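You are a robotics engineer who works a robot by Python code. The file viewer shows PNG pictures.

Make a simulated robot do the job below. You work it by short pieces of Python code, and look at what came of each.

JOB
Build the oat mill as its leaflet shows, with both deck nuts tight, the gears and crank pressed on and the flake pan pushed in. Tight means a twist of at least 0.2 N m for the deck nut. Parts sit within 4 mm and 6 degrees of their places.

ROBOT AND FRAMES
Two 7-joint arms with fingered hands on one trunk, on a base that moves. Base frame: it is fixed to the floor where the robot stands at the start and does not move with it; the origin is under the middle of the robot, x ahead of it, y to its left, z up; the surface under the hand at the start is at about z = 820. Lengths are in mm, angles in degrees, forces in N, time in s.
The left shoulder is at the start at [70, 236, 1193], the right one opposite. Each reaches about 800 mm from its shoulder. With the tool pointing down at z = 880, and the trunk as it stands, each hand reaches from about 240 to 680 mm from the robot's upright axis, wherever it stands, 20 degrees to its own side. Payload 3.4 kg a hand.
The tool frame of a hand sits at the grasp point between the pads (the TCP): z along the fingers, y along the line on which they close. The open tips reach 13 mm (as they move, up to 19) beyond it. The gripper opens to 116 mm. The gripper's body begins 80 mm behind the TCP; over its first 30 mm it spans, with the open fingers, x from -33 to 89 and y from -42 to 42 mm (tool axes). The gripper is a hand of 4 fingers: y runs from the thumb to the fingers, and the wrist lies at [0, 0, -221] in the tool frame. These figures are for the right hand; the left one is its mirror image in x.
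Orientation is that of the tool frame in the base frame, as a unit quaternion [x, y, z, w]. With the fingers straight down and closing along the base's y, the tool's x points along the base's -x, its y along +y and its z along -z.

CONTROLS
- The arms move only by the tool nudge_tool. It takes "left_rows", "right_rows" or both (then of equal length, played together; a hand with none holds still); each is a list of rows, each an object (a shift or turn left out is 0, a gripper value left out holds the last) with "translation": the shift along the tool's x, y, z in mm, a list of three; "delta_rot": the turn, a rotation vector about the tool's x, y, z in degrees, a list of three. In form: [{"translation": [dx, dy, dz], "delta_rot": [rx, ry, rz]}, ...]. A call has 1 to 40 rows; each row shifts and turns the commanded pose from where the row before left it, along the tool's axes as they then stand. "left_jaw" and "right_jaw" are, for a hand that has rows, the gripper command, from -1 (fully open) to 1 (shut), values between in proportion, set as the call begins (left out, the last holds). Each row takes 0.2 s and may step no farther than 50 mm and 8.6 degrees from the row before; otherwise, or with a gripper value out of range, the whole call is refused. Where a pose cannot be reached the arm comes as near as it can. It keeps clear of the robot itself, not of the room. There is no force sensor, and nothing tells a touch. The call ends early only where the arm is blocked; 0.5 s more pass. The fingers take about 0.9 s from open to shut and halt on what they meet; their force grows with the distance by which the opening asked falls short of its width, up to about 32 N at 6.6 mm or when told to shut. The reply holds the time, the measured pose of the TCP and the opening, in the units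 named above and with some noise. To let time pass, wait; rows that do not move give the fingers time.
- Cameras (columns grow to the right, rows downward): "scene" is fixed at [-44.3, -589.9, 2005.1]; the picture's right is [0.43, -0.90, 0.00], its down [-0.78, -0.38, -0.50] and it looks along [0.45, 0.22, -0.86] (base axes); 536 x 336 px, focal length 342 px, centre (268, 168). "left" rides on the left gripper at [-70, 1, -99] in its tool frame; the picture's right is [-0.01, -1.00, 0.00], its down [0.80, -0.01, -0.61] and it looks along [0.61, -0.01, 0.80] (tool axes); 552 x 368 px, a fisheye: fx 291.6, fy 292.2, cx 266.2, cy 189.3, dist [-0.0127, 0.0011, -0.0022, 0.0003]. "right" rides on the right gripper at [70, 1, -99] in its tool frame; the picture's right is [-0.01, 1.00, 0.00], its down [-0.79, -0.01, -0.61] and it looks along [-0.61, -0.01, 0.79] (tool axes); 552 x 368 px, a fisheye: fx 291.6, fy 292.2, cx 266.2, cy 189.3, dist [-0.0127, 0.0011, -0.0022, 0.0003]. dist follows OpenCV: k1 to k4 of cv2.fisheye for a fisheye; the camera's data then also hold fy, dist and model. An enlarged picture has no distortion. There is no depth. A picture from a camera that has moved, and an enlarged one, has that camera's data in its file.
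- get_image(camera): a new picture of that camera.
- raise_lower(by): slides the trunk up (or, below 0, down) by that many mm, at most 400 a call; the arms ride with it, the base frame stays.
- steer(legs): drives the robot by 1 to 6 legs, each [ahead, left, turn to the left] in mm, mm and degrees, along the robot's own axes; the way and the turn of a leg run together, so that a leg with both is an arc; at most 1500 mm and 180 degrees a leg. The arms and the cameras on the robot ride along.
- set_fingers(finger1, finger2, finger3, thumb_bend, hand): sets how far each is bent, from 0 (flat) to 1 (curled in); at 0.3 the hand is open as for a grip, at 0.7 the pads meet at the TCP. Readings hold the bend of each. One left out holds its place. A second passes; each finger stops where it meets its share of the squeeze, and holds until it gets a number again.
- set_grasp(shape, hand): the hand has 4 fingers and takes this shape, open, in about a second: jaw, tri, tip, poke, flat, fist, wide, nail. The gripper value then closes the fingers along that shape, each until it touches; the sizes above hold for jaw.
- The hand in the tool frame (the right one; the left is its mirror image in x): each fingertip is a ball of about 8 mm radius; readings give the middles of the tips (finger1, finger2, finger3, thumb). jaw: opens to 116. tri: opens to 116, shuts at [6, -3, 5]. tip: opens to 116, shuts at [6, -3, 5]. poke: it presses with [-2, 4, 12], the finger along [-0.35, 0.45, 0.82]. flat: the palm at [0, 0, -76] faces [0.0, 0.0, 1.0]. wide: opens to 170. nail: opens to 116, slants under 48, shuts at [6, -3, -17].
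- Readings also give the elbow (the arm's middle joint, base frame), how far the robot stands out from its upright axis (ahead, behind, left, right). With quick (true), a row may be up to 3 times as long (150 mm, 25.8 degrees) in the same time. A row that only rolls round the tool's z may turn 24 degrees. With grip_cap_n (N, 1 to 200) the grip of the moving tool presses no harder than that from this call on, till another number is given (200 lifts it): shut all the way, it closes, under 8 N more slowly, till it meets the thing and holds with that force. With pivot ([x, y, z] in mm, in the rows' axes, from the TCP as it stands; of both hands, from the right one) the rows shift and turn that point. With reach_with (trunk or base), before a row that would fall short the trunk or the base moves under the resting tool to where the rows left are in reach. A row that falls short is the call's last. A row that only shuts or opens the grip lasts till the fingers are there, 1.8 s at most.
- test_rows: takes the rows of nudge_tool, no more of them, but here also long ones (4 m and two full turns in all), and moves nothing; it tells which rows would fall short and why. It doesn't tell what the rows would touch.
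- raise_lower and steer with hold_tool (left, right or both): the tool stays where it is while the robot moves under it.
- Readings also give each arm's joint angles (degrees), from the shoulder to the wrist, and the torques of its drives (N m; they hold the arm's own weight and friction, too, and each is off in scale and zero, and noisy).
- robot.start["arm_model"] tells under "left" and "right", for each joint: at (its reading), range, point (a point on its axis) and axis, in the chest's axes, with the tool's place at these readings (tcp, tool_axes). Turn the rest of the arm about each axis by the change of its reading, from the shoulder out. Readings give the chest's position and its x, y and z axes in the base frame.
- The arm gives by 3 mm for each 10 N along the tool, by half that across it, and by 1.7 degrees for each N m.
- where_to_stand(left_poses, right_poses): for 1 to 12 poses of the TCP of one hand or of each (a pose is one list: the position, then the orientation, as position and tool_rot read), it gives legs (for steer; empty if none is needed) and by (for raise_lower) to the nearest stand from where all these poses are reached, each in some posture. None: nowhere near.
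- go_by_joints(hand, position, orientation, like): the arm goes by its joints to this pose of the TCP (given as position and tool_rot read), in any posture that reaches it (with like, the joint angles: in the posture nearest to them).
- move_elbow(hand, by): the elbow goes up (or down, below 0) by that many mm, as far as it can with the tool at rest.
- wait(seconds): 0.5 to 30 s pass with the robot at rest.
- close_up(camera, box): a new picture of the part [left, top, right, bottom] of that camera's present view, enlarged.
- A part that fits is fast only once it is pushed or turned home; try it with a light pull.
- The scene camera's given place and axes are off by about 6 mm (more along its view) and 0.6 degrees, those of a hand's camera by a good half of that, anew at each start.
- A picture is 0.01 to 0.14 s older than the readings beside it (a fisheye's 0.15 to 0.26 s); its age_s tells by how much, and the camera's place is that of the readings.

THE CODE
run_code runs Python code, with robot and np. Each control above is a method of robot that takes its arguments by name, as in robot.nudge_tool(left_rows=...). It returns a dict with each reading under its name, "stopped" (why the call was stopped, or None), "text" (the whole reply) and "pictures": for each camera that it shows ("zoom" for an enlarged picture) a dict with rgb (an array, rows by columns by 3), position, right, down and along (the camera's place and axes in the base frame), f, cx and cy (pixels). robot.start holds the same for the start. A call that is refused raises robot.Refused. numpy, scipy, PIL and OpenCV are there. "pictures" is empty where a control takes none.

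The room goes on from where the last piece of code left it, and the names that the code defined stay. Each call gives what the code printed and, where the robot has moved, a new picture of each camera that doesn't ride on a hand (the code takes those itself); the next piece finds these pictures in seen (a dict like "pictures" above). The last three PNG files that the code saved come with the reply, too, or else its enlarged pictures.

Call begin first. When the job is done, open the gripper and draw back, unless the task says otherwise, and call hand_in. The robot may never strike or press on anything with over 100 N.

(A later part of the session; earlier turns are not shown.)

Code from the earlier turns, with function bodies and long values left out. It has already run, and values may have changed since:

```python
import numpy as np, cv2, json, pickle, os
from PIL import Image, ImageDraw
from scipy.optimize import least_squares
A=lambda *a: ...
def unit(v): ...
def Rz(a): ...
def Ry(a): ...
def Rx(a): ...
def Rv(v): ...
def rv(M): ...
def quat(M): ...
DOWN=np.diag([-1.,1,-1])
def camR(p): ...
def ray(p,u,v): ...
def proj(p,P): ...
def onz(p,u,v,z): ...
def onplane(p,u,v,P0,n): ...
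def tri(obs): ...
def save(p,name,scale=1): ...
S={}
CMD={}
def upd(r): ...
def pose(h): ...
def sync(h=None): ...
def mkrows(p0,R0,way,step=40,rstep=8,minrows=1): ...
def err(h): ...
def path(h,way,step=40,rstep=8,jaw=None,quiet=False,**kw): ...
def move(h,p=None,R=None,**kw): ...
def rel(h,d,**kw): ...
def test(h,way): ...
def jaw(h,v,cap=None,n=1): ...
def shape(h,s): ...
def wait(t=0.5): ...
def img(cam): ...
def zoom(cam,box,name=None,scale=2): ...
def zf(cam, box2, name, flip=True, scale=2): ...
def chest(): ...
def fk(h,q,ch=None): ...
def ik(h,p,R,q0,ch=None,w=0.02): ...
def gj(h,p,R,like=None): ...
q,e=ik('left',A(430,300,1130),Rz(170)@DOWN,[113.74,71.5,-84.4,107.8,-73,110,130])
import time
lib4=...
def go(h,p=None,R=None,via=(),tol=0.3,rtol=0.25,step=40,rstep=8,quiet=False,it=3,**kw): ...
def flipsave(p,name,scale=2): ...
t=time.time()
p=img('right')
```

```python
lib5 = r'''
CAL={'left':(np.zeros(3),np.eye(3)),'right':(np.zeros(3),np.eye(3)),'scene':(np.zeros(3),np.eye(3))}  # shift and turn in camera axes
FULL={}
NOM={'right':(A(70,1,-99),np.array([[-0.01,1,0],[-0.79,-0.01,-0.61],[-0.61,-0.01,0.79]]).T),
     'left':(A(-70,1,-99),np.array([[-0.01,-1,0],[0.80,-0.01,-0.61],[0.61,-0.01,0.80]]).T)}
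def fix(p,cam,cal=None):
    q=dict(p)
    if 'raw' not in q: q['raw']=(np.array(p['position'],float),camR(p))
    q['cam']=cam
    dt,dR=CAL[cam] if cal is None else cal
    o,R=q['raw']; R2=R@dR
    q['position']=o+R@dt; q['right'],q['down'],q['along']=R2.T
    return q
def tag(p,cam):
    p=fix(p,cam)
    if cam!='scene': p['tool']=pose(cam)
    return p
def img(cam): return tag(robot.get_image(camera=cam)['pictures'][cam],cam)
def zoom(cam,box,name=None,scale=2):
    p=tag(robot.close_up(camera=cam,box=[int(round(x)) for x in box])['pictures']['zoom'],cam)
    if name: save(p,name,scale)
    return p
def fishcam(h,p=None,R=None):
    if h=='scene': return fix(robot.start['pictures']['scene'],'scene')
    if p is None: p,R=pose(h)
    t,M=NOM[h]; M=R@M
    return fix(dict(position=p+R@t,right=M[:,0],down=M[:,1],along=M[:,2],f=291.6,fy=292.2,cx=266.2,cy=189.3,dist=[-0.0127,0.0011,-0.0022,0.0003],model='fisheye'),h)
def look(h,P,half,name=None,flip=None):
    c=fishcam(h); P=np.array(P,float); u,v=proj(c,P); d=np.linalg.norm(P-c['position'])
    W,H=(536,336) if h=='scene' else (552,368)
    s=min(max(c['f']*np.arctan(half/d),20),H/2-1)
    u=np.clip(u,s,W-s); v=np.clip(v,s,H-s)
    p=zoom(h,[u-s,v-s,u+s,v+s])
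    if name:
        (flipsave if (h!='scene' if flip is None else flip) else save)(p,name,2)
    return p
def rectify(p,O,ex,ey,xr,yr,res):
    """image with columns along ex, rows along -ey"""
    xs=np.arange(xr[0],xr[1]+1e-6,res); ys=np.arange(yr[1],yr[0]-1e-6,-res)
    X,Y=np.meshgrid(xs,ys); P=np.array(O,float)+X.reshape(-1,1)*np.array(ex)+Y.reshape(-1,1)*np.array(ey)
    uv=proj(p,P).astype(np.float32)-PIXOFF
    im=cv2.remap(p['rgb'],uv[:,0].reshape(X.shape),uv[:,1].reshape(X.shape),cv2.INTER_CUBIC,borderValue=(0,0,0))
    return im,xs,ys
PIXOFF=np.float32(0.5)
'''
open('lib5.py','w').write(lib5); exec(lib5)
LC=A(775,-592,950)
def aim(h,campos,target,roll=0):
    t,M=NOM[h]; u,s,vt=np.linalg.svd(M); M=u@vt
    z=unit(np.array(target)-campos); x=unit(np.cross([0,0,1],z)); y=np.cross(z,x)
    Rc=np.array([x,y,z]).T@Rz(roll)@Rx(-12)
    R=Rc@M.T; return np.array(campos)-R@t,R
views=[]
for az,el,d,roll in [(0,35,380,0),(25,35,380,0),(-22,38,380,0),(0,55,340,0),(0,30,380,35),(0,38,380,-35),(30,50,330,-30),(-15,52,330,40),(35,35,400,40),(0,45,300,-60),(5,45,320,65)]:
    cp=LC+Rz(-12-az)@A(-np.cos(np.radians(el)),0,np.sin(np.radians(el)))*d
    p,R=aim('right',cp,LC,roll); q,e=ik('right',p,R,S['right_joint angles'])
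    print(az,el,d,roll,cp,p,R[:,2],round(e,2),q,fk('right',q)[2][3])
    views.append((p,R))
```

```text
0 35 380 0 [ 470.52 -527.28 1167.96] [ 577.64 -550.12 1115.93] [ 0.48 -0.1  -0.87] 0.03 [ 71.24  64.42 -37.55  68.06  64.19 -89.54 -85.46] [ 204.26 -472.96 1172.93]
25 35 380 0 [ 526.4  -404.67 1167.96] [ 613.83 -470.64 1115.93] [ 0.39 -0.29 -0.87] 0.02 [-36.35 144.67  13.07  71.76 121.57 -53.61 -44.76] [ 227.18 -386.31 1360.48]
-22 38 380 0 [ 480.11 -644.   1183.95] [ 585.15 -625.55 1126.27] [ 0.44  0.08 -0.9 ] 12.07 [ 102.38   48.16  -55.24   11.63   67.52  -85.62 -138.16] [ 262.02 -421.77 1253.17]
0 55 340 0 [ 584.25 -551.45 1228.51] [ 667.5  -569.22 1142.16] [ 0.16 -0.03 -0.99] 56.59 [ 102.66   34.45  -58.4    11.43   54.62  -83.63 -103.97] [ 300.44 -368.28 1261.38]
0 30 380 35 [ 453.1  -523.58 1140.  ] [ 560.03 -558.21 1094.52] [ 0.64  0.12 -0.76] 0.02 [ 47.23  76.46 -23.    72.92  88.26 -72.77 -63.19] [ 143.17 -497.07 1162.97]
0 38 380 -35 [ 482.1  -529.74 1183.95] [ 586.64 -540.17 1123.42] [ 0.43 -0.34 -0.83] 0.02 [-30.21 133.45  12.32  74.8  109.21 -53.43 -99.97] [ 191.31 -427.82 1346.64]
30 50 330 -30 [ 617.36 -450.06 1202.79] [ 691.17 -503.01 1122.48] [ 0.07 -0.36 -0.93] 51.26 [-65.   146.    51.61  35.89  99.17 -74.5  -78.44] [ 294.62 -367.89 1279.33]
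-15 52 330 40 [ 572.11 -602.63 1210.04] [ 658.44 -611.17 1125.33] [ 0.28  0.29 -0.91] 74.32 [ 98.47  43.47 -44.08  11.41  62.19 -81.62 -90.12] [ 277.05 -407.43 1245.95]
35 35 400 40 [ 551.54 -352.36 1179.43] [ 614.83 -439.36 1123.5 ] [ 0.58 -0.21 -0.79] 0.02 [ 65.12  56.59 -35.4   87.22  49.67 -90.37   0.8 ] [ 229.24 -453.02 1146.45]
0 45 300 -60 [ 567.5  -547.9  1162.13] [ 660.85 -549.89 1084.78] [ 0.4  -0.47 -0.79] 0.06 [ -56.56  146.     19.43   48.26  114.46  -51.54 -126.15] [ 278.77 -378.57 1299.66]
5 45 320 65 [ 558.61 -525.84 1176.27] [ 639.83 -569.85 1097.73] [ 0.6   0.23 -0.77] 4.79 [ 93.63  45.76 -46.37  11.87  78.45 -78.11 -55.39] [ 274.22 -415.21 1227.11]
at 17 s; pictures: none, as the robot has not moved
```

```python
go('right',[380,-380,1150],DOWN)
r=upd(robot.steer(legs=[[0,0,-12],[40,-190,0]])); print(r['text']); sync()
save(img('scene'),'a.png',2)
```

```text
right at [ 380.8 -380.9 1150.1] err [ 0.8 -0.9  0.1] rot [0.11 0.   0.11] gap 116.0 q [2.6, 118.7, 13.3, 108.2, 122.4, -94.7, -67.8] elbow [93.4, -475.2, 1331.4]
clock: 23.5
left_position: [484.6, 3.3, 1129.8]
left_tool_rot: [0.981, -0.193, 0.0, -0.001]
left_finger_gap: 116.2
left_shape: jaw
left_bend: [0.3, 0.3, 0.3, 0.3]
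left_fingertips: [[-18.1, 65.8, 4.9], [18.9, 66.1, 4.7], [19.2, -65.5, 4.7], [-18.9, -66.0, 4.7]]
left_joint angles: [114.0, 65.1, -90.2, 105.1, -74.3, 108.1, 122.5]
left_joint torques: [8.55, -2.78, 6.43, -1.48, -0.08, 0.13, -0.17]
left_elbow: [293.7, 221.9, 1251.4]
right_position: [288.5, -647.8, 1150.4]
right_tool_rot: [0.108, 0.994, 0.0, 0.001]
right_finger_gap: 116.0
right_shape: jaw
right_bend: [0.3, 0.3, 0.3, 0.3]
right_fingertips: [[19.1, 65.2, 4.8], [-18.6, 65.8, 4.1], [-19.5, -65.4, 5.2], [19.5, -66.3, 5.0]]
right_joint angles: [2.6, 118.7, 13.3, 108.2, 122.4, -94.7, -67.8]
right_joint torques: [3.75, 6.52, 4.69, -4.38, -0.02, 0.05, 0.13]
right_elbow: [-15.7, -675.6, 1332.6]
trunk travel left (down, up): [-700.0, 240.0]
robot x, y, heading: [-3.7, -196.0, -12.4]
stands out: [481.0, 263.0, 537.0, 546.0]
chest position: [-0.6, -196.4, 1193.0]
chest axes: [[0.9765, -0.2156, -0.0018], [0.2155, 0.9765, -0.0005], [0.0019, 0.0001, 1.0]]
at 24 s; pictures: scene, a.png
```

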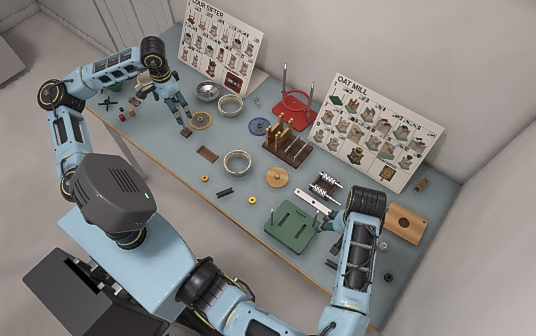

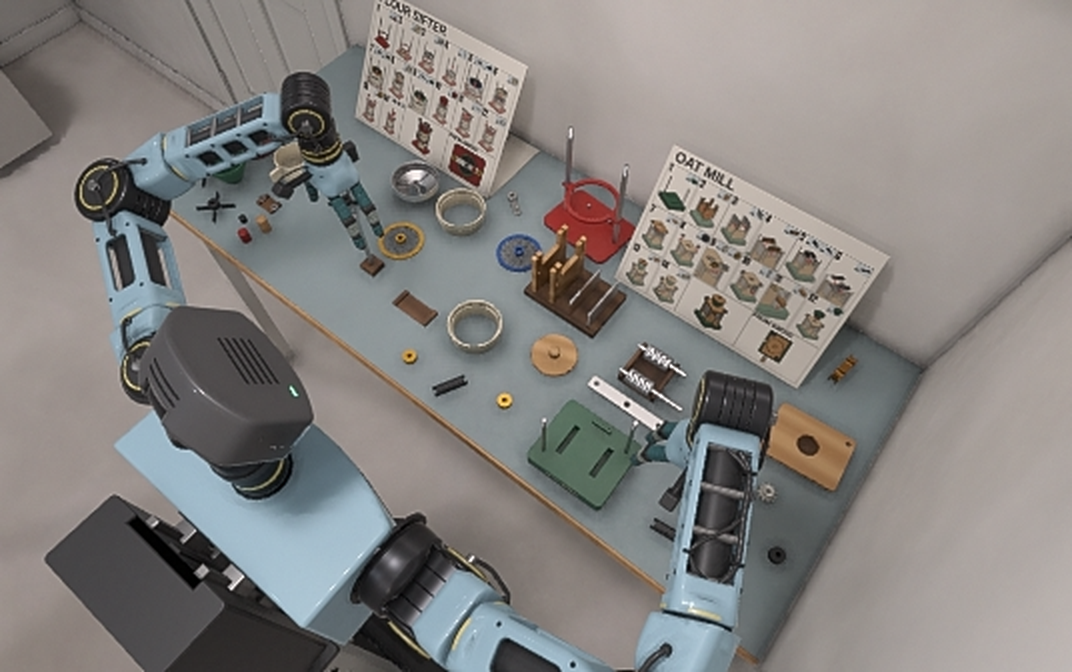

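```python
TR=Rz(-12)
def uv(P): return np.array(P,float)@TR
def xy(u,v,z=0): return TR@A(u,v,z)
views=[]
for az,el,d,roll in [(0,35,380,0),(25,35,380,0),(35,35,400,40),(0,30,380,35),(5,42,330,65),(-15,45,350,35),(-20,38,380,0),(0,38,380,-35),(0,45,300,-60),(28,48,340,-30),(0,55,350,0)]:
    cp=LC+Rz(-12-az)@A(-np.cos(np.radians(el)),0,np.sin(np.radians(el)))*d
    p,R=aim('right',cp,LC,roll); views.append((p,R))
calR=[]
for p,R in views:
    t=test('right',[(p,R)])
    if not t.startswith('every'): print('skip',t[:200]); continue
    go('right',p,R,it=0); wait(0.5)
    print('   elbow v',uv(S['right_elbow']),S['stands out'])
    calR.append(look('right',LC,150))
m=np.vstack([np.hstack([cv2.resize(calR[min(i*4+j,len(calR)-1)]['rgb'][::-1,::-1],(300,300)) for j in range(4)]) for i in range(3)]); Image.fromarray(m).save('a.png')
```

```text
right at [ 575.8 -551.1 1117.6] err [-1.84 -0.98  1.67] rot [ 0.24  0.42 -0.04] gap 116.0 q [-49.9, 146.1, 50.8, 80.8, 106.8, -59.4, -52.0] elbow [177.0, -614.3, 1332.2]
   elbow v [ 300.85 -564.08 1332.2 ] [674.0, 263.0, 538.0, 447.0]
skip right hand would fall short: row 2, 3 (row 2: joint 1, 2 at its end (1 is at the shoulder); short by 30.0 mm and 8.0 degrees; another posture of the arm reaches the last pose; with reach_with the robo
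skip right hand would fall short: row 5, 6, 7, 8 (row 5: joint 1, 2 at its end (1 is at the shoulder); short by 10.0 mm and 6.0 degrees; another posture of the arm reaches the last pose; with reach_with th
right at [ 558.4 -559.3 1094.8] err [-1.63 -1.09  0.28] rot [-0.09 -0.43  0.02] gap 116.0 q [-48.1, 129.1, 46.9, 96.6, 102.7, -39.6, -24.2] elbow [123.5, -665.1, 1302.8]
   elbow v [ 259.08 -624.89 1302.8 ] [672.0, 263.0, 537.0, 511.0]
right at [ 626.4 -565.4 1096.4] err [ 0.89  0.07 -0.71] rot [0.26 0.28 0.03] gap 116.0 q [-61.4, 139.1, 55.2, 71.7, 124.0, -41.4, -12.9] elbow [178.0, -642.2, 1283.0]
   elbow v [ 307.63 -591.16 1283.  ] [761.0, 263.0, 537.0, 471.0]
skip right hand would fall short: row 4, 5, 6 (row 4: joint 1, 2 at its end (1 is at the shoulder); short by 7.0 mm and 5.0 degrees; the last pose is in reach with the trunk moved by 50.0 mm; with reach_wi
right at [ 584.1 -620.  1125.9] err [ 0.01 -1.1  -0.37] rot [-0.28  0.01 -0.28] gap 116.0 q [-59.5, 140.2, 61.4, 63.2, 114.7, -67.1, -92.7] elbow [179.6, -639.3, 1294.9]
   elbow v [ 308.59 -587.99 1294.9 ] [717.0, 263.0, 537.0, 463.0]
skip right hand would fall short: row 4 (row 4: joint 1, 2 at its end (1 is at the shoulder); short by 14.0 mm and 5.0 degrees; another posture of the arm reaches the last pose; with reach_with the robot l
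skip right hand would fall short: row 2, 3, 4, 5, 6 (row 2: joint 1, 2 at its end (1 is at the shoulder); short by 8.0 mm and 3.0 degrees; another posture of the arm reaches the last pose; with reach_with 
skip right hand would fall short: row 1, 2, 3, 4, 5 (row 1: joint 1, 2 at its end (1 is at the shoulder); short by 4.0 mm and 1.0 degrees; no clear posture reaches the last pose from here; it does with the
skip right hand would fall short: row 1, 2, 3, 4 (row 1: joint 1, 2 at its end (1 is at the shoulder); short by 6.0 mm and 2.0 degrees; no clear posture reaches the last pose from here; it does with the ba
at 34 s; pictures: scene, a.png
```

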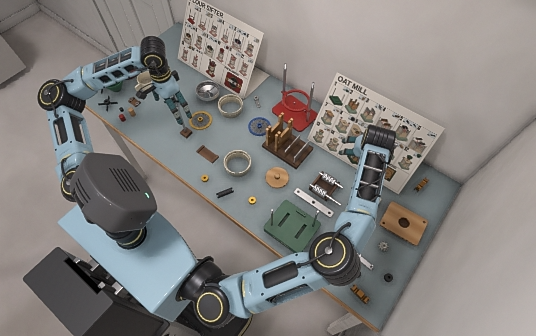

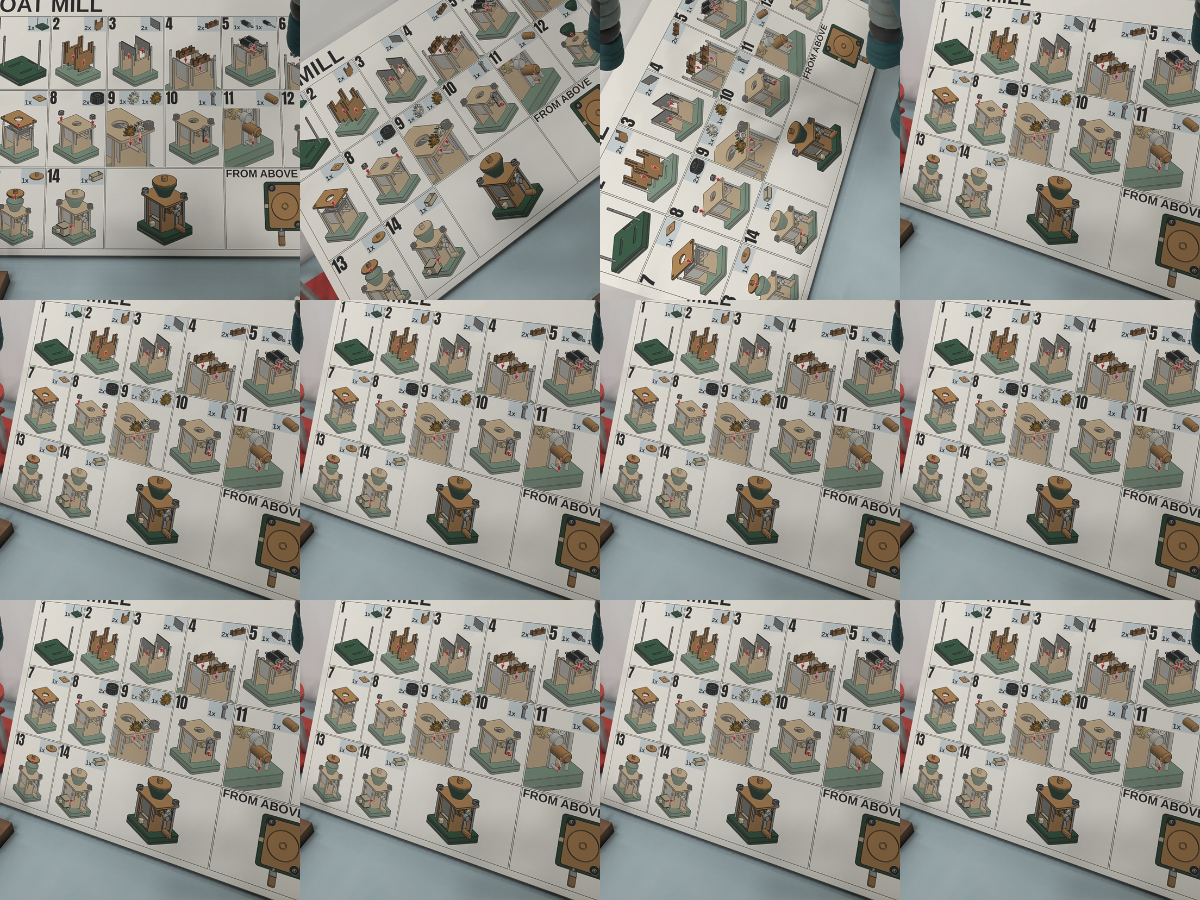

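```python
p0=xy(470,-420,1130); R0=TR@Ry(-15)@DOWN
print(test('right',[(p0,R0)]))
go('right',p0,R0,it=0)
r=upd(robot.raise_lower(by=100)); sync(); print(S['chest position'],pose('right')[0],pose('left')[0])
go('right',p0,R0,it=0)
for q0 in ([71,64,-37,68,64,-89,-85],[90,40,-60,90,50,-89,-60],[45,80,-30,90,90,-80,-60]):
    q,e=ik('right',p0,R0,q0); print(q,e,uv(fk('right',q)[2][3]))
```

```text
every row is in reach
right fingertips at the last pose, as now bent (base frame): [[370.0, -439.0, 1119.0], [406.0, -447.0, 1128.0], [378.0, -576.0, 1129.0], [342.0, -568.0, 1119.0]]
right at [ 372.3 -510.9 1129.5] err [-0.11 -2.36 -0.5 ] rot [-0.06 -0.24 -0.04] gap 116.0 q [-31.5, 121.9, 54.4, 120.4, 109.7, -81.8, -36.4] elbow [67.5, -677.7, 1326.2]
[-0.5, -195.9, 1293.1] [ 370.3 -511.4 1229.8] [ 483.4    5.6 1227.8]
right at [ 372.6 -507.1 1131.2] err [0.19 1.44 1.2 ] rot [-0.06 -0.13  0.07] gap 116.0 q [-40.4, 121.0, 46.9, 127.5, 96.3, -69.9, -29.6] elbow [79.4, -685.4, 1401.4]
[  59.05   58.99  -45.87  126.85   73.83 -104.62  -33.47] 0.013784153520004751 [ 250.82 -651.51 1229.3 ]
[ 74.22  64.2  -62.76 126.85  79.18 -96.72 -31.54] 0.00911553614267449 [ 244.71 -662.72 1267.73]
[  58.14   58.53  -44.84  126.86   73.41 -105.19  -33.64] 0.013103332029645557 [ 251.24 -650.43 1226.52]
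at 39 s; pictures: scene
```

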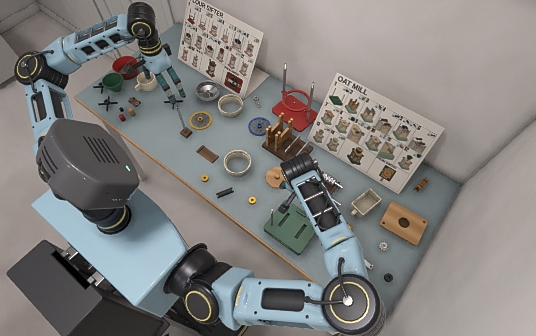

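```python
r=upd(robot.move_elbow(hand='right',by=-150)); sync('right'); print(S['right_joint angles'],uv(S['right_elbow']),S['stands out'],pose('right')[0])
for i,(p,R) in enumerate(views):
    t=test('right',[(p,R)]); print(i,t[:100])
```

```text
[-64.0, 114.6, 73.0, 127.2, 89.2, -81.6, -29.2] [ 234.58 -668.33 1344.6 ] [482.0, 263.0, 537.0, 540.0] [ 374.5 -507.9 1132.4]
0 every row is in reach
right fingertips at the last pose, as now bent (base frame): [[576.0, -483.0, 
1 right hand would fall short: row 5, 6 (row 5: joint 1, 2 at its end (1 is at the shoulder); short by
2 right hand would fall short: row 8, 9 (row 8: joint 1, 2 at its end (1 is at the shoulder); short by
3 every row is in reach
right fingertips at the last pose, as now bent (base frame): [[579.0, -496.0, 
4 every row is in reach
right fingertips at the last pose, as now bent (base frame): [[668.0, -531.0, 
5 right hand would fall short: row 7 (row 7: joint 1, 2 at its end (1 is at the shoulder); short by 36
6 every row is in reach
right fingertips at the last pose, as now bent (base frame): [[558.0, -556.0, 
7 right hand would fall short: row 5 (row 5: joint 1, 2 at its end (1 is at the shoulder); short by 27
8 right hand would fall short: row 5, 6, 7, 8 (row 5: joint 1, 2 at its end (1 is at the shoulder); sh
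9 right hand would fall short: row 4, 5, 6, 7 (row 4: joint 1, 2 at its end (1 is at the shoulder); sh
10 right hand would fall short: row 5, 6, 7 (row 5: joint 1, 2 at its end (1 is at the shoulder); short
at 40 s; pictures: scene
```

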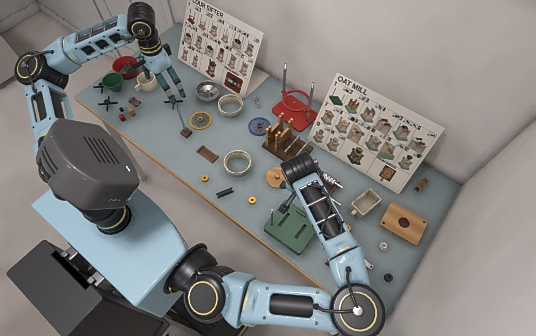

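```python
qa=np.array(S['right_joint angles']); p1=xy(470,-400,1170)
qb,e=ik('right',p1,R0,[70,62,-58,127,78,-98,-32]); print(qb,e)
for s in np.linspace(0,1,7):
    p,R,pts,_=fk('right',qa+(qb-qa)*s); print(uv(p),uv(pts[3]))
sc=img('scene')
for u,v in [(760,662),(922,366),(152,200),(500,468)]: print(uv(onz(sc,u/2,v/2,820)))
print(uv(S['chest position']))
```

```text
[  75.87   57.37  -56.34  124.8    82.09 -105.28  -28.59] 0.002588215379401038
[ 470.06 -416.77 1133.43] [ 234.48 -663.69 1346.4 ]
[ 466.59 -508.56 1152.25] [ 179.91 -684.28 1351.82]
[ 450.07 -557.15 1153.26] [ 141.63 -696.62 1324.48]
[ 443.3  -555.45 1141.29] [ 135.52 -698.93 1281.23]
[ 451.69 -513.23 1135.42] [ 164.57 -690.46 1245.34]
[ 463.81 -452.63 1146.44] [ 217.34 -671.73 1237.45]
[ 470. -400. 1170.] [ 272.51 -644.41 1267.51]
[ 370.04 -806.18  820.  ]
[1031.17 -804.47  820.  ]
[372.68 740.91 820.  ]
[ 365.75 -282.75  820.  ]
[  42.13 -191.01 1292.2 ]
at 40 s; pictures: none, as the robot has not moved
```

```python
gj('right',p1,R0,like=qb)
for i in [1,2,5,7,8,9,10,0]:
    p,R=views[i]
    t=test('right',[(p,R)])
    if not t.startswith('every'): print('skip',t[:200]); continue
    go('right',p,R,it=0); wait(0.5)
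    print('   elbow v',uv(S['right_elbow']),S['stands out'])
    calR.append(look('right',LC,150))
m=np.vstack([np.hstack([cv2.resize(calR[min(i*4+j,len(calR)-1)]['rgb'][::-1,::-1],(300,300)) for j in range(4)]) for i in range(3)]); Image.fromarray(m).save('a.png')
```

```text
right at [ 377.3 -488.6 1170.5] err [0.74 0.38 0.5 ] [-0.05 -0.02  0.07] q [73.9, 56.6, -54.4, 125.4, 81.2, -106.3, -28.1] elbow [132.8, -688.1, 1264.5]
right at [ 609.1 -470.6 1117.1] err [-4.73  0.04  1.17] rot [0.06 0.08 0.06] gap 116.0 q [80.9, 19.0, -72.5, 70.1, 48.8, -91.0, -20.4] elbow [261.5, -560.2, 1264.6]
   elbow v [ 372.26 -493.59 1264.6 ] [714.0, 263.0, 539.0, 373.0]
right at [ 619.7 -439.8 1122.9] err [ 4.87 -0.44 -0.6 ] rot [ 0.19  0.1  -0.16] gap 116.0 q [74.5, 21.7, -66.5, 81.6, 39.5, -85.5, 27.7] elbow [249.7, -569.8, 1232.2]
   elbow v [ 363.85 -507.44 1230.6 ] [729.0, 263.0, 538.0, 387.0]
right at [ 623.7 -612.9 1123.7] err [-0.84 -1.35 -0.92] rot [ 0.29 -0.08 -0.1 ] gap 116.0 q [83.8, 25.2, -55.7, 30.8, 79.8, -81.4, -75.4] elbow [246.1, -590.3, 1280.8]
   elbow v [ 363.45 -526.23 1280.8 ] [743.0, 263.0, 538.0, 413.0]
right at [ 586.5 -537.7 1123.3] err [-0.14  2.47 -0.12] rot [-0.46 -0.2  -0.01] gap 116.0 q [83.3, 32.8, -77.7, 82.4, 50.6, -88.4, -72.7] elbow [227.3, -615.1, 1270.8]
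   elbow v [ 350.22 -554.4  1270.8 ] [702.0, 263.0, 538.0, 431.0]
right at [ 660.8 -551.2 1085.1] err [-0.05 -1.31  0.32] rot [0.26 0.26 0.35] gap 116.0 q [84.7, 12.1, -85.2, 45.3, 47.7, -77.2, -105.0] elbow [271.5, -530.0, 1269.2]
   elbow v [ 380.58 -461.56 1271.  ] [793.0, 263.0, 539.0, 331.0]
skip right hand would fall short: row 3, 4, 5, 6, 7 (row 3: the arm is stretched; short by 11.0 mm and 8.0 degrees; no clear posture reaches the last pose from here; it does with the base 200.0 mm ahead an
skip right hand would fall short: row 3, 4, 5, 6, 7, 8 (row 3: the arm is stretched; short by 4.0 mm and 4.0 degrees; no clear posture reaches the last pose from here; it does with the base 100.0 mm ahead 
right at [ 577.3 -549.7 1115.2] err [-0.34  0.42 -0.73] rot [-0.23 -0.04 -0.27] gap 116.0 q [75.2, 41.5, -66.5, 86.6, 58.5, -80.2, -49.9] elbow [190.6, -644.0, 1248.0]
   elbow v [ 322.64 -591.55 1248.1 ] [673.0, 263.0, 538.0, 472.0]
at 59 s; pictures: scene, a.png
```

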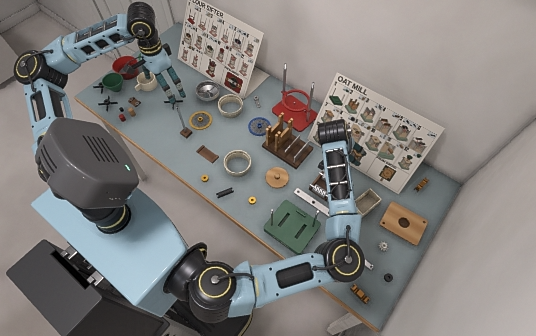

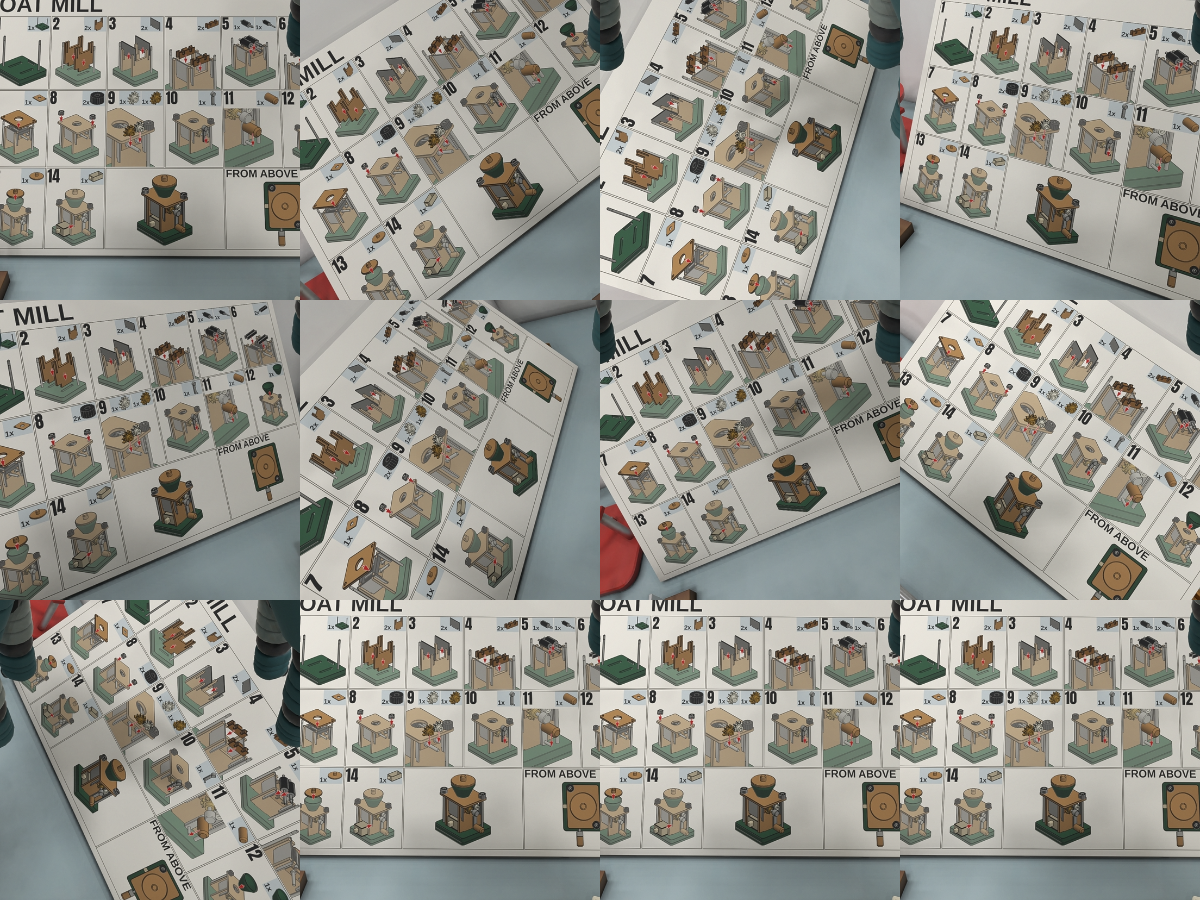

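```python
lib6 = r'''
def homs(pics,ref=0):
    sift=cv2.SIFT_create(4000); G=[cv2.cvtColor(p['rgb'],cv2.COLOR_RGB2GRAY) for p in pics]
    G=[cv2.createCLAHE(2.0,(4,4)).apply(g) for g in G]
    K=[sift.detectAndCompute(g,None) for g in G]; out=[]
    pts=cv2.goodFeaturesToTrack(G[ref],120,0.05,22).reshape(-1,2)
    pts=np.round(pts[(pts.min(1)>20)&(pts.max(1)<G[ref].shape[0]-20)])
    tracks=[]
    for i,g in enumerate(G):
        if i==ref: tracks.append(pts.astype(float)+0.5); continue
        ms=cv2.BFMatcher().knnMatch(K[ref][1],K[i][1],k=2); ms=[a for a,b in ms if a.distance<0.75*b.distance]
        a=np.float32([K[ref][0][m.queryIdx].pt for m in ms]); b=np.float32([K[i][0][m.trainIdx].pt for m in ms])
        H,inl=cv2.findHomography(a,b,cv2.RANSAC,1.5)
        w=cv2.warpPerspective(g,H,G[ref].shape[::-1],flags=cv2.INTER_CUBIC|cv2.WARP_INVERSE_MAP)
        t=np.full((len(pts),2),np.nan)
        for j,(x,y) in enumerate(pts.astype(int)):
            T=G[ref][y-13:y+14,x-13:x+14]; W=w[y-17:y+18,x-17:x+18]
            if W.min()==0 and (W==0).mean()>0.05: continue
            c=cv2.matchTemplate(W,T,cv2.TM_CCOEFF_NORMED); _,mx,_,(cx,cy)=cv2.minMaxLoc(c)
            if mx<0.88 or cx in(0,8) or cy in(0,8): continue
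            dx=0.5*(c[cy,cx-1]-c[cy,cx+1])/(c[cy,cx-1]-2*c[cy,cx]+c[cy,cx+1]); dy=0.5*(c[cy-1,cx]-c[cy+1,cx])/(c[cy-1,cx]-2*c[cy,cx]+c[cy+1,cx])
            q=H@A(x+cx-4+dx,y+cy-4+dy,1); t[j]=q[:2]/q[2]+0.5
        tracks.append(t)
    return np.array(tracks)
def bundle(pics,T,cam,x0=None,verbose=True):
    good=(~np.isnan(T[:,:,0])).sum(0)>=4; T=T[:,good]
    def res(x,full=False):
        ps=[fix(p,cam,(x[:3],Rv(x[3:6]))) for p in pics]; n=T.shape[1]
        M=np.zeros((n,3,3)); b=np.zeros((n,3))
        for p,t in zip(ps,T):
            ok=~np.isnan(t[:,0]); d=np.c_[(t[ok,0]-p['cx'])/p['f'],(t[ok,1]-p['cy'])/p['f'],np.ones(ok.sum())]@camR(p).T
            d/=np.linalg.norm(d,axis=1)[:,None]; Q=np.eye(3)-d[:,:,None]*d[:,None,:]; M[ok]+=Q; b[ok]+=Q@p['position']
        X=np.linalg.solve(M,b[:,:,None])[:,:,0]
        rs=[(proj(p,X)-t)*(np.linalg.norm(X-p['position'],axis=1)/p['f'])[:,None] for p,t in zip(ps,T)]
        if full: return rs,X
        r=np.concatenate([x_.ravel() for x_ in rs]); return r[~np.isnan(r)]
    s=least_squares(res,np.zeros(6),loss='soft_l1',f_scale=0.3)
    rs,X=res(s.x,True)
    if verbose:
        print('before rms',np.sqrt((res(np.zeros(6))**2).mean()),'after',np.sqrt((res(s.x)**2).mean()),'x',s.x)
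        for r in rs: print((~np.isnan(r[:,0])).sum(),np.nanmean(r,0),np.nanstd(r,0))
    return s.x,X
'''
open('lib6.py','w').write(lib6); exec(lib6)
T=homs(calR,0)
x,X=bundle(calR,T,'right')
for k in range(len(calR)):
    idx=[i for i in range(len(calR)) if i!=k]
    print(k,bundle([calR[i] for i in idx],T[idx],'right',verbose=False)[0])
```

```text
before rms 1.5539693329248856 after 0.6173807991394256 x [-0.08 -3.4  12.81 -0.08 -0.47 -0.04]
101 [-0.72 -0.64] [0.17 0.17]
92 [-0.28  1.26] [0.12 0.17]
89 [-1.13 -0.33] [0.13 0.15]
98 [ 0.53 -0.05] [0.09 0.14]
98 [-0.38  0.11] [0.29 0.11]
88 [ 0.63 -0.9 ] [0.19 0.1 ]
94 [0.31 0.42] [0.14 0.13]
93 [-0.28 -0.07] [0.17 0.13]
85 [ 0.31 -0.1 ] [0.17 0.29]
101 [0.82 0.6 ] [0.1  0.16]
0 [-0.74 -3.9  13.74 -0.14 -0.3  -0.28]
1 [-0.37 -3.16 14.37  0.04 -0.61  0.81]
2 [ 1.36 -1.97 10.35  0.07 -0.58 -0.28]
3 [ 0.81 -3.76 11.99 -0.16 -0.61 -0.08]
4 [-0.56 -3.37 10.85 -0.15 -0.21 -0.84]
5 [-1.02 -3.32 11.23 -0.17 -0.21 -0.57]
6 [-0.8  -3.85 13.27 -0.13 -0.52  0.59]
7 [-1.1  -3.62 11.69 -0.19 -0.31  0.01]
8 [-6.4  -2.15 12.96  0.14  0.55 -0.5 ]
9 [ 0.22 -3.2  13.08 -0.04 -0.52 -0.1 ]
at 59 s; pictures: none, as the robot has not moved
```

```python
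tp=[]; cmds=[]; c=np.zeros(3)
for d in [(0,0,0),(0,0,0),(0,0.5,0),(0,0.5,0),(0,0.5,0),(0,0.5,0),(0,-1,0),(0,-1,0),(0,10,0),(0,-10,0),(0,0,0),(0,0,1),(0,0,1),(0,0,-1),(0,0,-1)]:
    R=CMD['right'][1]
    upd(robot.nudge_tool(right_rows=[dict(translation=list(map(float,d)))])); wait(0.5); c=c+d
    p=tag(robot.close_up(camera='right',box=[166,30,366,230])['pictures']['zoom'],'right'); p['S']=dict(S); tp.append(p); cmds.append(c.copy())
T2=homs(tp,0)
pl0=X.mean(0); n=np.linalg.svd(X-pl0)[2][2]
X2=np.array([onplane(tp[0],u,v,pl0,n) for u,v in T2[0]])
p0_,R0_=tp[0]['tool']
for p,t,c in zip(tp,T2,cmds):
    ok=~np.isnan(t[:,0])
    def f(x):
        q=dict(tp[0]); dR=Rv(R0_@x[3:]); q['position']=p0_+R0_@x[:3]+dR@(tp[0]['position']-p0_); q['right'],q['down'],q['along']=(dR@camR(tp[0])).T
        return (proj(q,X2[ok])-t[ok]).ravel()
    s=least_squares(f,np.zeros(6))
    print('cmd',c,'true',s.x[:3],s.x[3:],'read',R0_.T@(p['tool'][0]-p0_),rv(camR(p)@camR(tp[0]).T)@R0_,p['S']['chest position'])
```

```text
cmd [0. 0. 0.] true [0. 0. 0.] [0. 0. 0.] read [0. 0. 0.] [0. 0. 0.] [1.0, -195.7, 1295.1]
cmd [0. 0. 0.] true [ 0.   -0.01  0.05] [-0.01  0.   -0.  ] read [0. 0. 0.] [-0. -0. -0.] [1.0, -195.7, 1295.1]
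cmd [0.  0.5 0. ] true [-0.16  0.59 -0.35] [-0. -0. -0.] read [-0.33  0.82 -0.51] [-0.06 -0.09 -0.03] [1.0, -195.7, 1295.1]
cmd [0. 1. 0.] true [0.23 1.21 0.19] [-0.01  0.01 -0.01] read [1.45 1.5  0.09] [ 0.06 -0.03 -0.11] [1.0, -195.7, 1295.1]
cmd [0.  1.5 0. ] true [0.24 1.14 0.2 ] [-0.01 -0.   -0.  ] read [1.38 1.4  0.01] [ 0.07 -0.03 -0.1 ] [1.0, -195.7, 1295.1]
cmd [0. 2. 0.] true [0.52 2.27 0.68] [-0.    0.01 -0.  ] read [0.98 2.64 0.45] [ 0.03 -0.12 -0.05] [1.0, -195.7, 1295.1]
cmd [0. 1. 0.] true [-0.13  1.11  0.35] [-0.01  0.01  0.  ] read [0.15 0.3  0.14] [ 0.13 -0.06 -0.08] [1.0, -195.7, 1295.1]
cmd [0. 0. 0.] true [-0.13  0.24  0.71] [-0.01  0.01 -0.  ] read [ 0.42 -0.84  0.46] [-0.01  0.04 -0.06] [1.0, -195.7, 1295.1]
cmd [ 0. 10.  0.] true [-1.36 10.33  0.62] [-0.01 -0.03 -0.01] read [-2.01 10.12  0.79] [ 0.08  0.02 -0.01] [1.1, -195.6, 1295.1]
cmd [0. 0. 0.] true [-0.99  0.07  1.72] [ 0.    0.01 -0.  ] read [ 0.12 -0.32  0.97] [ 0.07 -0.04  0.04] [1.0, -195.7, 1295.1]
cmd [0. 0. 0.] true [-1.03  0.02  1.6 ] [-0.01  0.   -0.01] read [ 0.09 -0.23  0.87] [ 0.06 -0.04  0.03] [1.0, -195.7, 1295.1]
cmd [0. 0. 1.] true [-1.03  0.02  1.61] [-0.    0.   -0.01] read [ 0.09 -0.23  0.87] [ 0.07 -0.04  0.04] [1.0, -195.7, 1295.1]
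cmd [0. 0. 2.] true [-0.09  0.69  3.06] [ 0.    0.   -0.01] read [-0.12  0.44  2.93] [ 0.06 -0.02 -0.11] [1.0, -195.7, 1295.1]
cmd [0. 0. 1.] true [-0.11  0.55  1.42] [-0.    0.01  0.  ] read [-0.43 -0.62  1.16] [ 0.07 -0.06 -0.04] [1.0, -195.7, 1295.1]
cmd [0. 0. 0.] true [-0.05  0.55  1.45] [-0.01  0.01 -0.01] read [-0.41 -0.52  1.15] [ 0.07 -0.06 -0.05] [1.0, -195.7, 1295.1]
at 74 s; pictures: scene, 175_zoom.png, 178_zoom.png, 181_zoom.png
```

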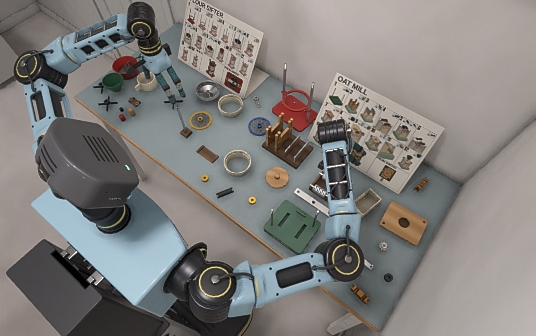

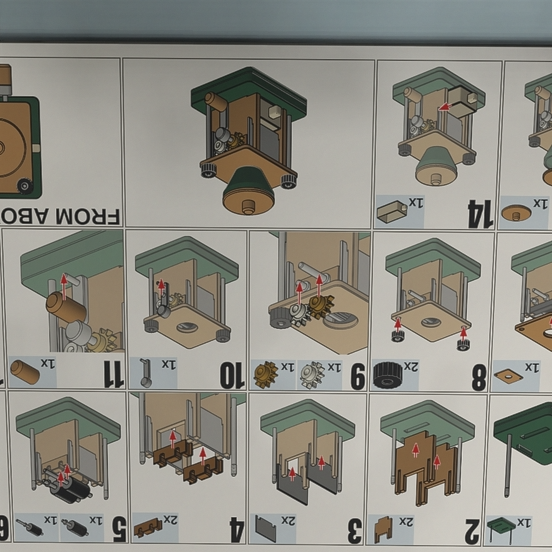

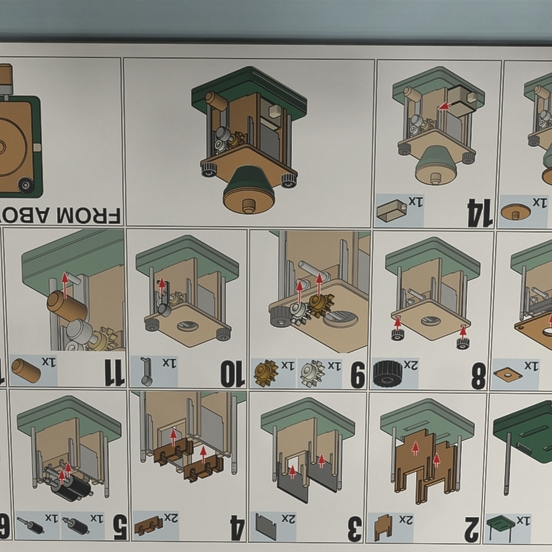

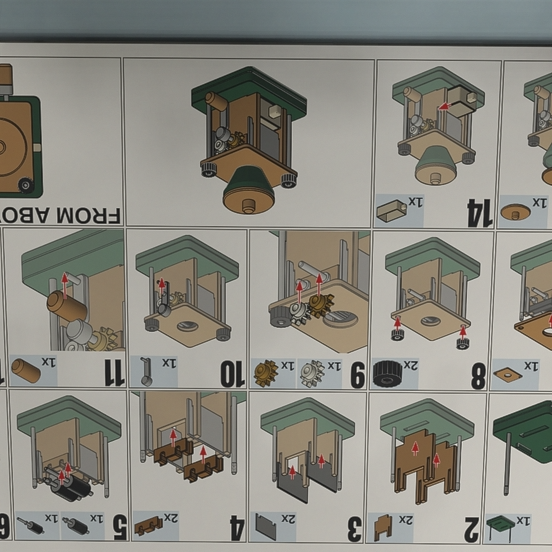

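```python
def go(h,p=None,R=None,via=(),step=40,rstep=8,quiet=False,settle=0.5,tol=1.6,chk=True,**kw):
    """free-air move from the tracked command; re-sync only on a clear offset"""
    p=CMD[h][0] if p is None else np.array(p,float)
    way=list(via)+[(p,R)]
    Rl=CMD[h][1]; w2=[]
    for pp,RR in way:
        Rl=Rl if RR is None else RR; w2.append((pp,Rl))
    R=Rl
    if chk:
        t=test(h,w2)
        if not t.startswith('every'): raise RuntimeError('unreachable: '+t[:400])
    if not path(h,w2,step=step,rstep=rstep,quiet=True,**kw): raise RuntimeError('stopped')
    if settle: wait(settle)
    e,w=err(h)
    if np.linalg.norm(e)>8 or np.linalg.norm(w)>4: sync(h); raise RuntimeError('BIG ERR %s %s %s'%(e,w,S['text'][:300]))
    if tol and (np.linalg.norm(e)>tol or np.linalg.norm(w)>0.35):
        sync(h); path(h,[(p,R)],quiet=True); wait(0.5); e,w=err(h)
    if not quiet: print(h,'uv',uv(pose(h)[0]),'err',e,'rot',w,'gap',S[h+'_finger_gap'],'q',S[h+'_joint angles'],'elb',uv(S[h+'_elbow']))
    return True
sync()
MC=A(398,-488,842)
def viewpose(h,P,yaw,tilt,d,off=17):
    """tool pose from which the camera sees P at distance d; tilt = fingers' lean forward"""
    R=TR@Rz(yaw)@Ry(-tilt)@DOWN
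    if h=='left': R=R@Rz(180)
    t,M=NOM[h]; dirv=R@M@A(0,-np.sin(np.radians(off)),np.cos(np.radians(off)))
    return np.array(P)-unit(dirv)*d-R@t,R
baseV=[]
for yaw,tilt,d in [(0,0,330),(45,0,330),(90,0,330),(135,-5,330),(90,-20,320),(0,-20,320),(-45,0,330),(-90,0,330),(-90,15,360),(0,20,370)]:
    p,R=viewpose('right',MC,yaw,tilt,d); q,e=ik('right',p,R,S['right_joint angles']); print(yaw,uv(p),q,round(e,1),uv(fk('right',q)[2][3]))
```

```text
0 [ 444.26 -393.39 1051.74] [ 67.47  56.59 -69.18 119.99  80.25 -97.38 -29.92] 0.0 [ 269.34 -640.72 1239.08]
45 [ 457.04 -426.62 1051.74] [ 68.66  60.99 -69.98 117.22  81.49 -95.52 -81.43] 0.0 [ 254.64 -653.17 1248.31]
90 [ 489.57 -441.09 1051.74] [  70.56   58.49  -70.89  108.82   81.29  -95.3  -132.2 ] 0.0 [ 265.33 -646.14 1249.57]
135 [ 509.75 -415.26 1055.  ] [  90.64   52.95  -94.18  107.05   84.33  -87.02 -171.  ] 0.2 [ 293.43 -628.31 1295.89]
90 [ 489.64 -366.43 1045.  ] [  79.17   34.38  -84.71  102.17   72.91 -109.22 -114.58] 0.0 [ 344.36 -558.62 1252.85]
0 [ 518.92 -393.46 1045.  ] [  70.79   33.6   -67.58   76.03   84.81 -112.3   -48.93] 0.0 [ 338.86 -557.08 1226.26]
-45 [ 458.73 -360.86 1051.74] [  65.82   48.05  -66.89  115.32   77.41 -100.67   17.39] 0.0 [ 295.14 -613.23 1223.22]
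-90 [ 491.96 -348.09 1051.74] [  62.7    40.17  -61.48  106.22   72.53 -104.68   58.12] 0.0 [ 312.49 -584.8  1204.67]
-90 [ 492.16 -277.89 1056.93] [  73.27   19.62  -74.81   93.76   69.18 -114.     68.62] 0.0 [ 364.58 -493.79 1225.94]
0 [ 349.26 -393.13 1053.53] [ 57.34  63.84 -63.81 143.    69.14 -98.44 -16.39] 42.9 [ 233.29 -661.06 1229.17]
at 74 s; pictures: none, as the robot has not moved
```

```python
def height(p,foot,top,z0):
    F=onz(p,*foot,z0); o,d=ray(p,*top); t=((F-o)[:2]@d[:2])/(d[:2]@d[:2]); return uv(F),(o+t*d)[2]
sc=img('scene')
print(height(sc,(543/2,451/2),(544/2,419/2),842))
print(height(sc,(630/2,451/2),(635/2,421/2),842))
print(height(sc,(618/2,238/2),(627/2,164/2),830))
go('right',xy(470,-400,1110),TR@DOWN)
p=look('right',MC,140,'a.png')
```

```text
(array([ 432.14, -329.34,  842.  ]), np.float64(986.6780726604006))
(array([ 527.55, -452.75,  842.  ]), np.float64(972.2774156157582))
(array([ 921.73, -159.78,  830.  ]), np.float64(1051.9235757766605))
right uv [ 471.27 -399.55 1110.4 ] err [1.34 0.18 0.4 ] rot [-0.33  0.15 -0.29] gap 116.0 q [71.7, 52.2, -62.1, 113.9, 84.8, -106.7, -32.0] elb [ 289.26 -632.68 1249.8 ]
at 77 s; pictures: scene, a.png
```

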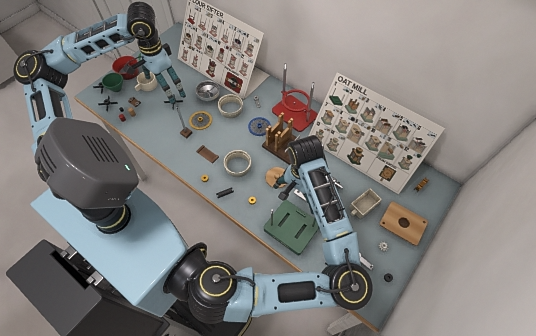

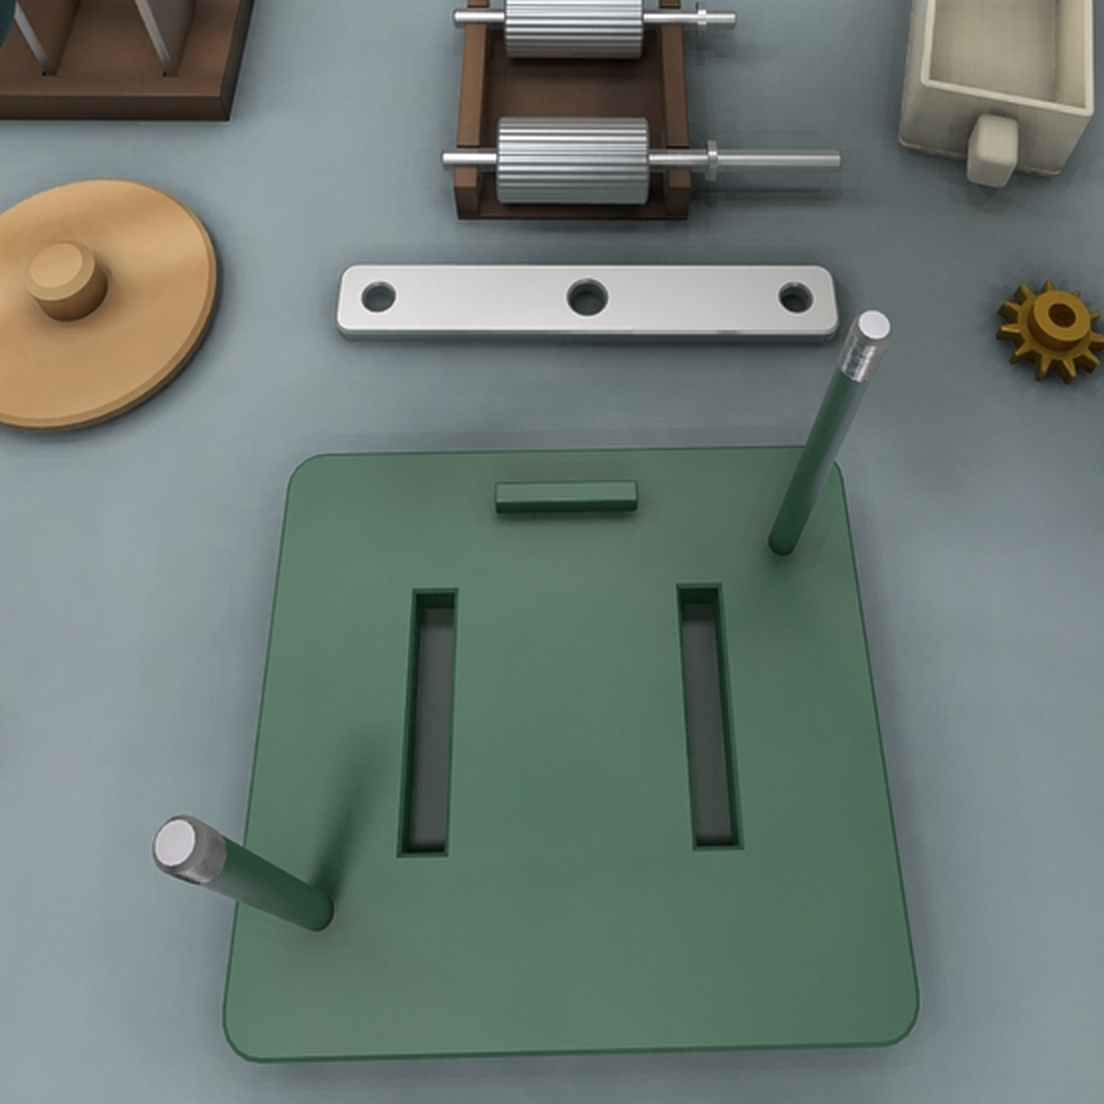

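```python
MC=onz(p,552-570/2,552-720/2,842); print(uv(MC))
baseV=[p]
for yaw,tilt,d in [(0,0,340),(45,0,340),(90,0,340),(130,-3,340),(90,-20,335),(45,-22,335),(0,-20,335),(-45,0,340),(-90,0,340),(-130,0,340),(-90,15,365),(-45,12,365),(45,15,365),(90,20,370)]:
    pp,R=viewpose('right',MC,yaw,tilt,d)
    try: go('right',pp,R,tol=0)
    except RuntimeError as e: print(e); continue
    wait(0.5)
    baseV.append(look('right',MC,110))
def sheet(ps,name,n=4,s=300,flip=True):
    ims=[cv2.resize((p['rgb'] if isinstance(p,dict) else p)[::-1 if flip else 1,::-1 if flip else 1],(s,s),interpolation=cv2.INTER_AREA) for p in ps]
    while len(ims)%n: ims.append(ims[0]*0)
    Image.fromarray(np.vstack([np.hstack(ims[i:i+n]) for i in range(0,len(ims),n)])).save(name)
sheet(baseV,'a.png')
```

```text
[ 467.78 -396.79  842.  ]
right uv [ 420.04 -394.69 1061.  ] err [ 2.41  0.34 -0.1 ] rot [-0.33  0.15 -0.29] gap 116.0 q [66.4, 59.5, -66.5, 126.6, 82.1, -99.5, -26.1] elb [ 259.19 -651.35 1240.3 ]
right uv [ 433.03 -430.78 1060.4 ] err [ 1.58  0.17 -0.7 ] rot [-0.24  0.41 -0.37] gap 116.0 q [66.2, 64.2, -65.8, 123.4, 83.0, -97.9, -78.5] elb [ 241.45 -665.54 1244.6 ]
right uv [ 468.14 -445.91 1062.4 ] err [1.77 0.56 1.3 ] rot [-0.22  0.27 -0.09] gap 116.0 q [67.4, 61.8, -66.0, 115.1, 81.9, -98.1, -129.7] elb [ 249.   -657.29 1242.3 ]
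right uv [ 491.03 -426.12 1061.8 ] err [-0.32  1.06 -1.62] rot [-0.02  0.07 -0.17] gap 116.0 q [71.1, 55.5, -69.7, 111.2, 78.8, -98.5, -167.5] elb [ 274.67 -639.06 1247.1 ]
right uv [ 468.61 -367.81 1058.5 ] err [ 2.22  0.56 -1.5 ] rot [-0.47  0.07 -0.04] gap 116.0 q [85.2, 36.3, -90.5, 108.2, 78.6, -107.3, -109.2] elb [ 338.47 -570.8  1280.4 ]
right uv [ 494.72 -367.98 1056.6 ] err [ 3.17  2.18 -2.29] rot [ 0.03  0.37 -0.02] gap 116.0 q [88.8, 30.1, -95.9, 86.3, 93.6, -105.1, -78.9] elb [ 357.86 -542.25 1296.3 ]
right uv [ 496.32 -394.74 1058.5 ] err [ 0.71  0.7  -1.5 ] rot [-0.33  0.08  0.16] gap 116.0 q [86.4, 40.3, -91.7, 85.1, 101.3, -100.0, -44.8] elb [ 333.07 -587.69 1294.4 ]
right uv [ 433.2  -358.98 1060.  ] err [ 0.23  1.53 -1.1 ] rot [-0.05  0.16  0.03] gap 116.0 q [90.0, 52.7, -92.9, 121.7, 88.4, -87.6, 23.5] elb [ 295.04 -626.65 1298.1 ]
right uv [ 470.55 -346.13 1060.4 ] err [ 1.6  0.3 -0.7] rot [ 0.03  0.32 -0.25] gap 116.0 q [89.1, 46.9, -92.0, 112.3, 88.6, -87.8, 65.2] elb [ 312.9  -610.18 1295.7 ]
right uv [ 501.19 -359.96 1059.8 ] err [ 0.13 -0.73 -1.3 ] rot [-0.29  0.14 -0.08] gap 116.0 q [87.5, 45.1, -91.0, 104.7, 87.3, -88.0, 99.2] elb [ 317.89 -602.88 1295.2 ]
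right uv [ 469.8  -275.75 1061.  ] err [0.87 1.28 0.01] rot [-0.09  0.29 -0.16] gap 116.0 q [90.7, 22.0, -94.9, 99.2, 86.5, -100.0, 76.7] elb [ 370.48 -505.42 1298.9 ]
right uv [ 393.7  -317.89 1064.9 ] err [ 1.55  1.24 -2.05] rot [-0.2   0.08 -0.32] gap 116.0 q [93.1, 40.7, -96.4, 131.5, 80.4, -93.9, 45.5] elb [ 332.91 -587.42 1309.7 ]
unreachable: right hand would fall short: row 6, 7, 8, 9, 10, 11 (row 6: joint 4 at its end (1 is at the shoulder); short by 15.0 mm and 8.0 degrees; another posture of the arm reaches the last pose; with reach_with the robot looks for a place from which the rows are in reach)
right fingertips at the last pose, as now bent (base frame): [[225.0, -502.0, 1051.0], [256.0, -482.0, 1061.0], [327.0, -593.0, 1061.0]
right uv [ 467.32 -537.28 1052.2 ] err [ 1.18  0.79 -1.33] rot [-0.    0.13  0.07] gap 116.0 q [86.8, 81.7, -92.3, 103.2, 107.2, -78.0, -161.8] elb [ 172.71 -697.12 1290.3 ]
at 116 s; pictures: scene, a.png
```

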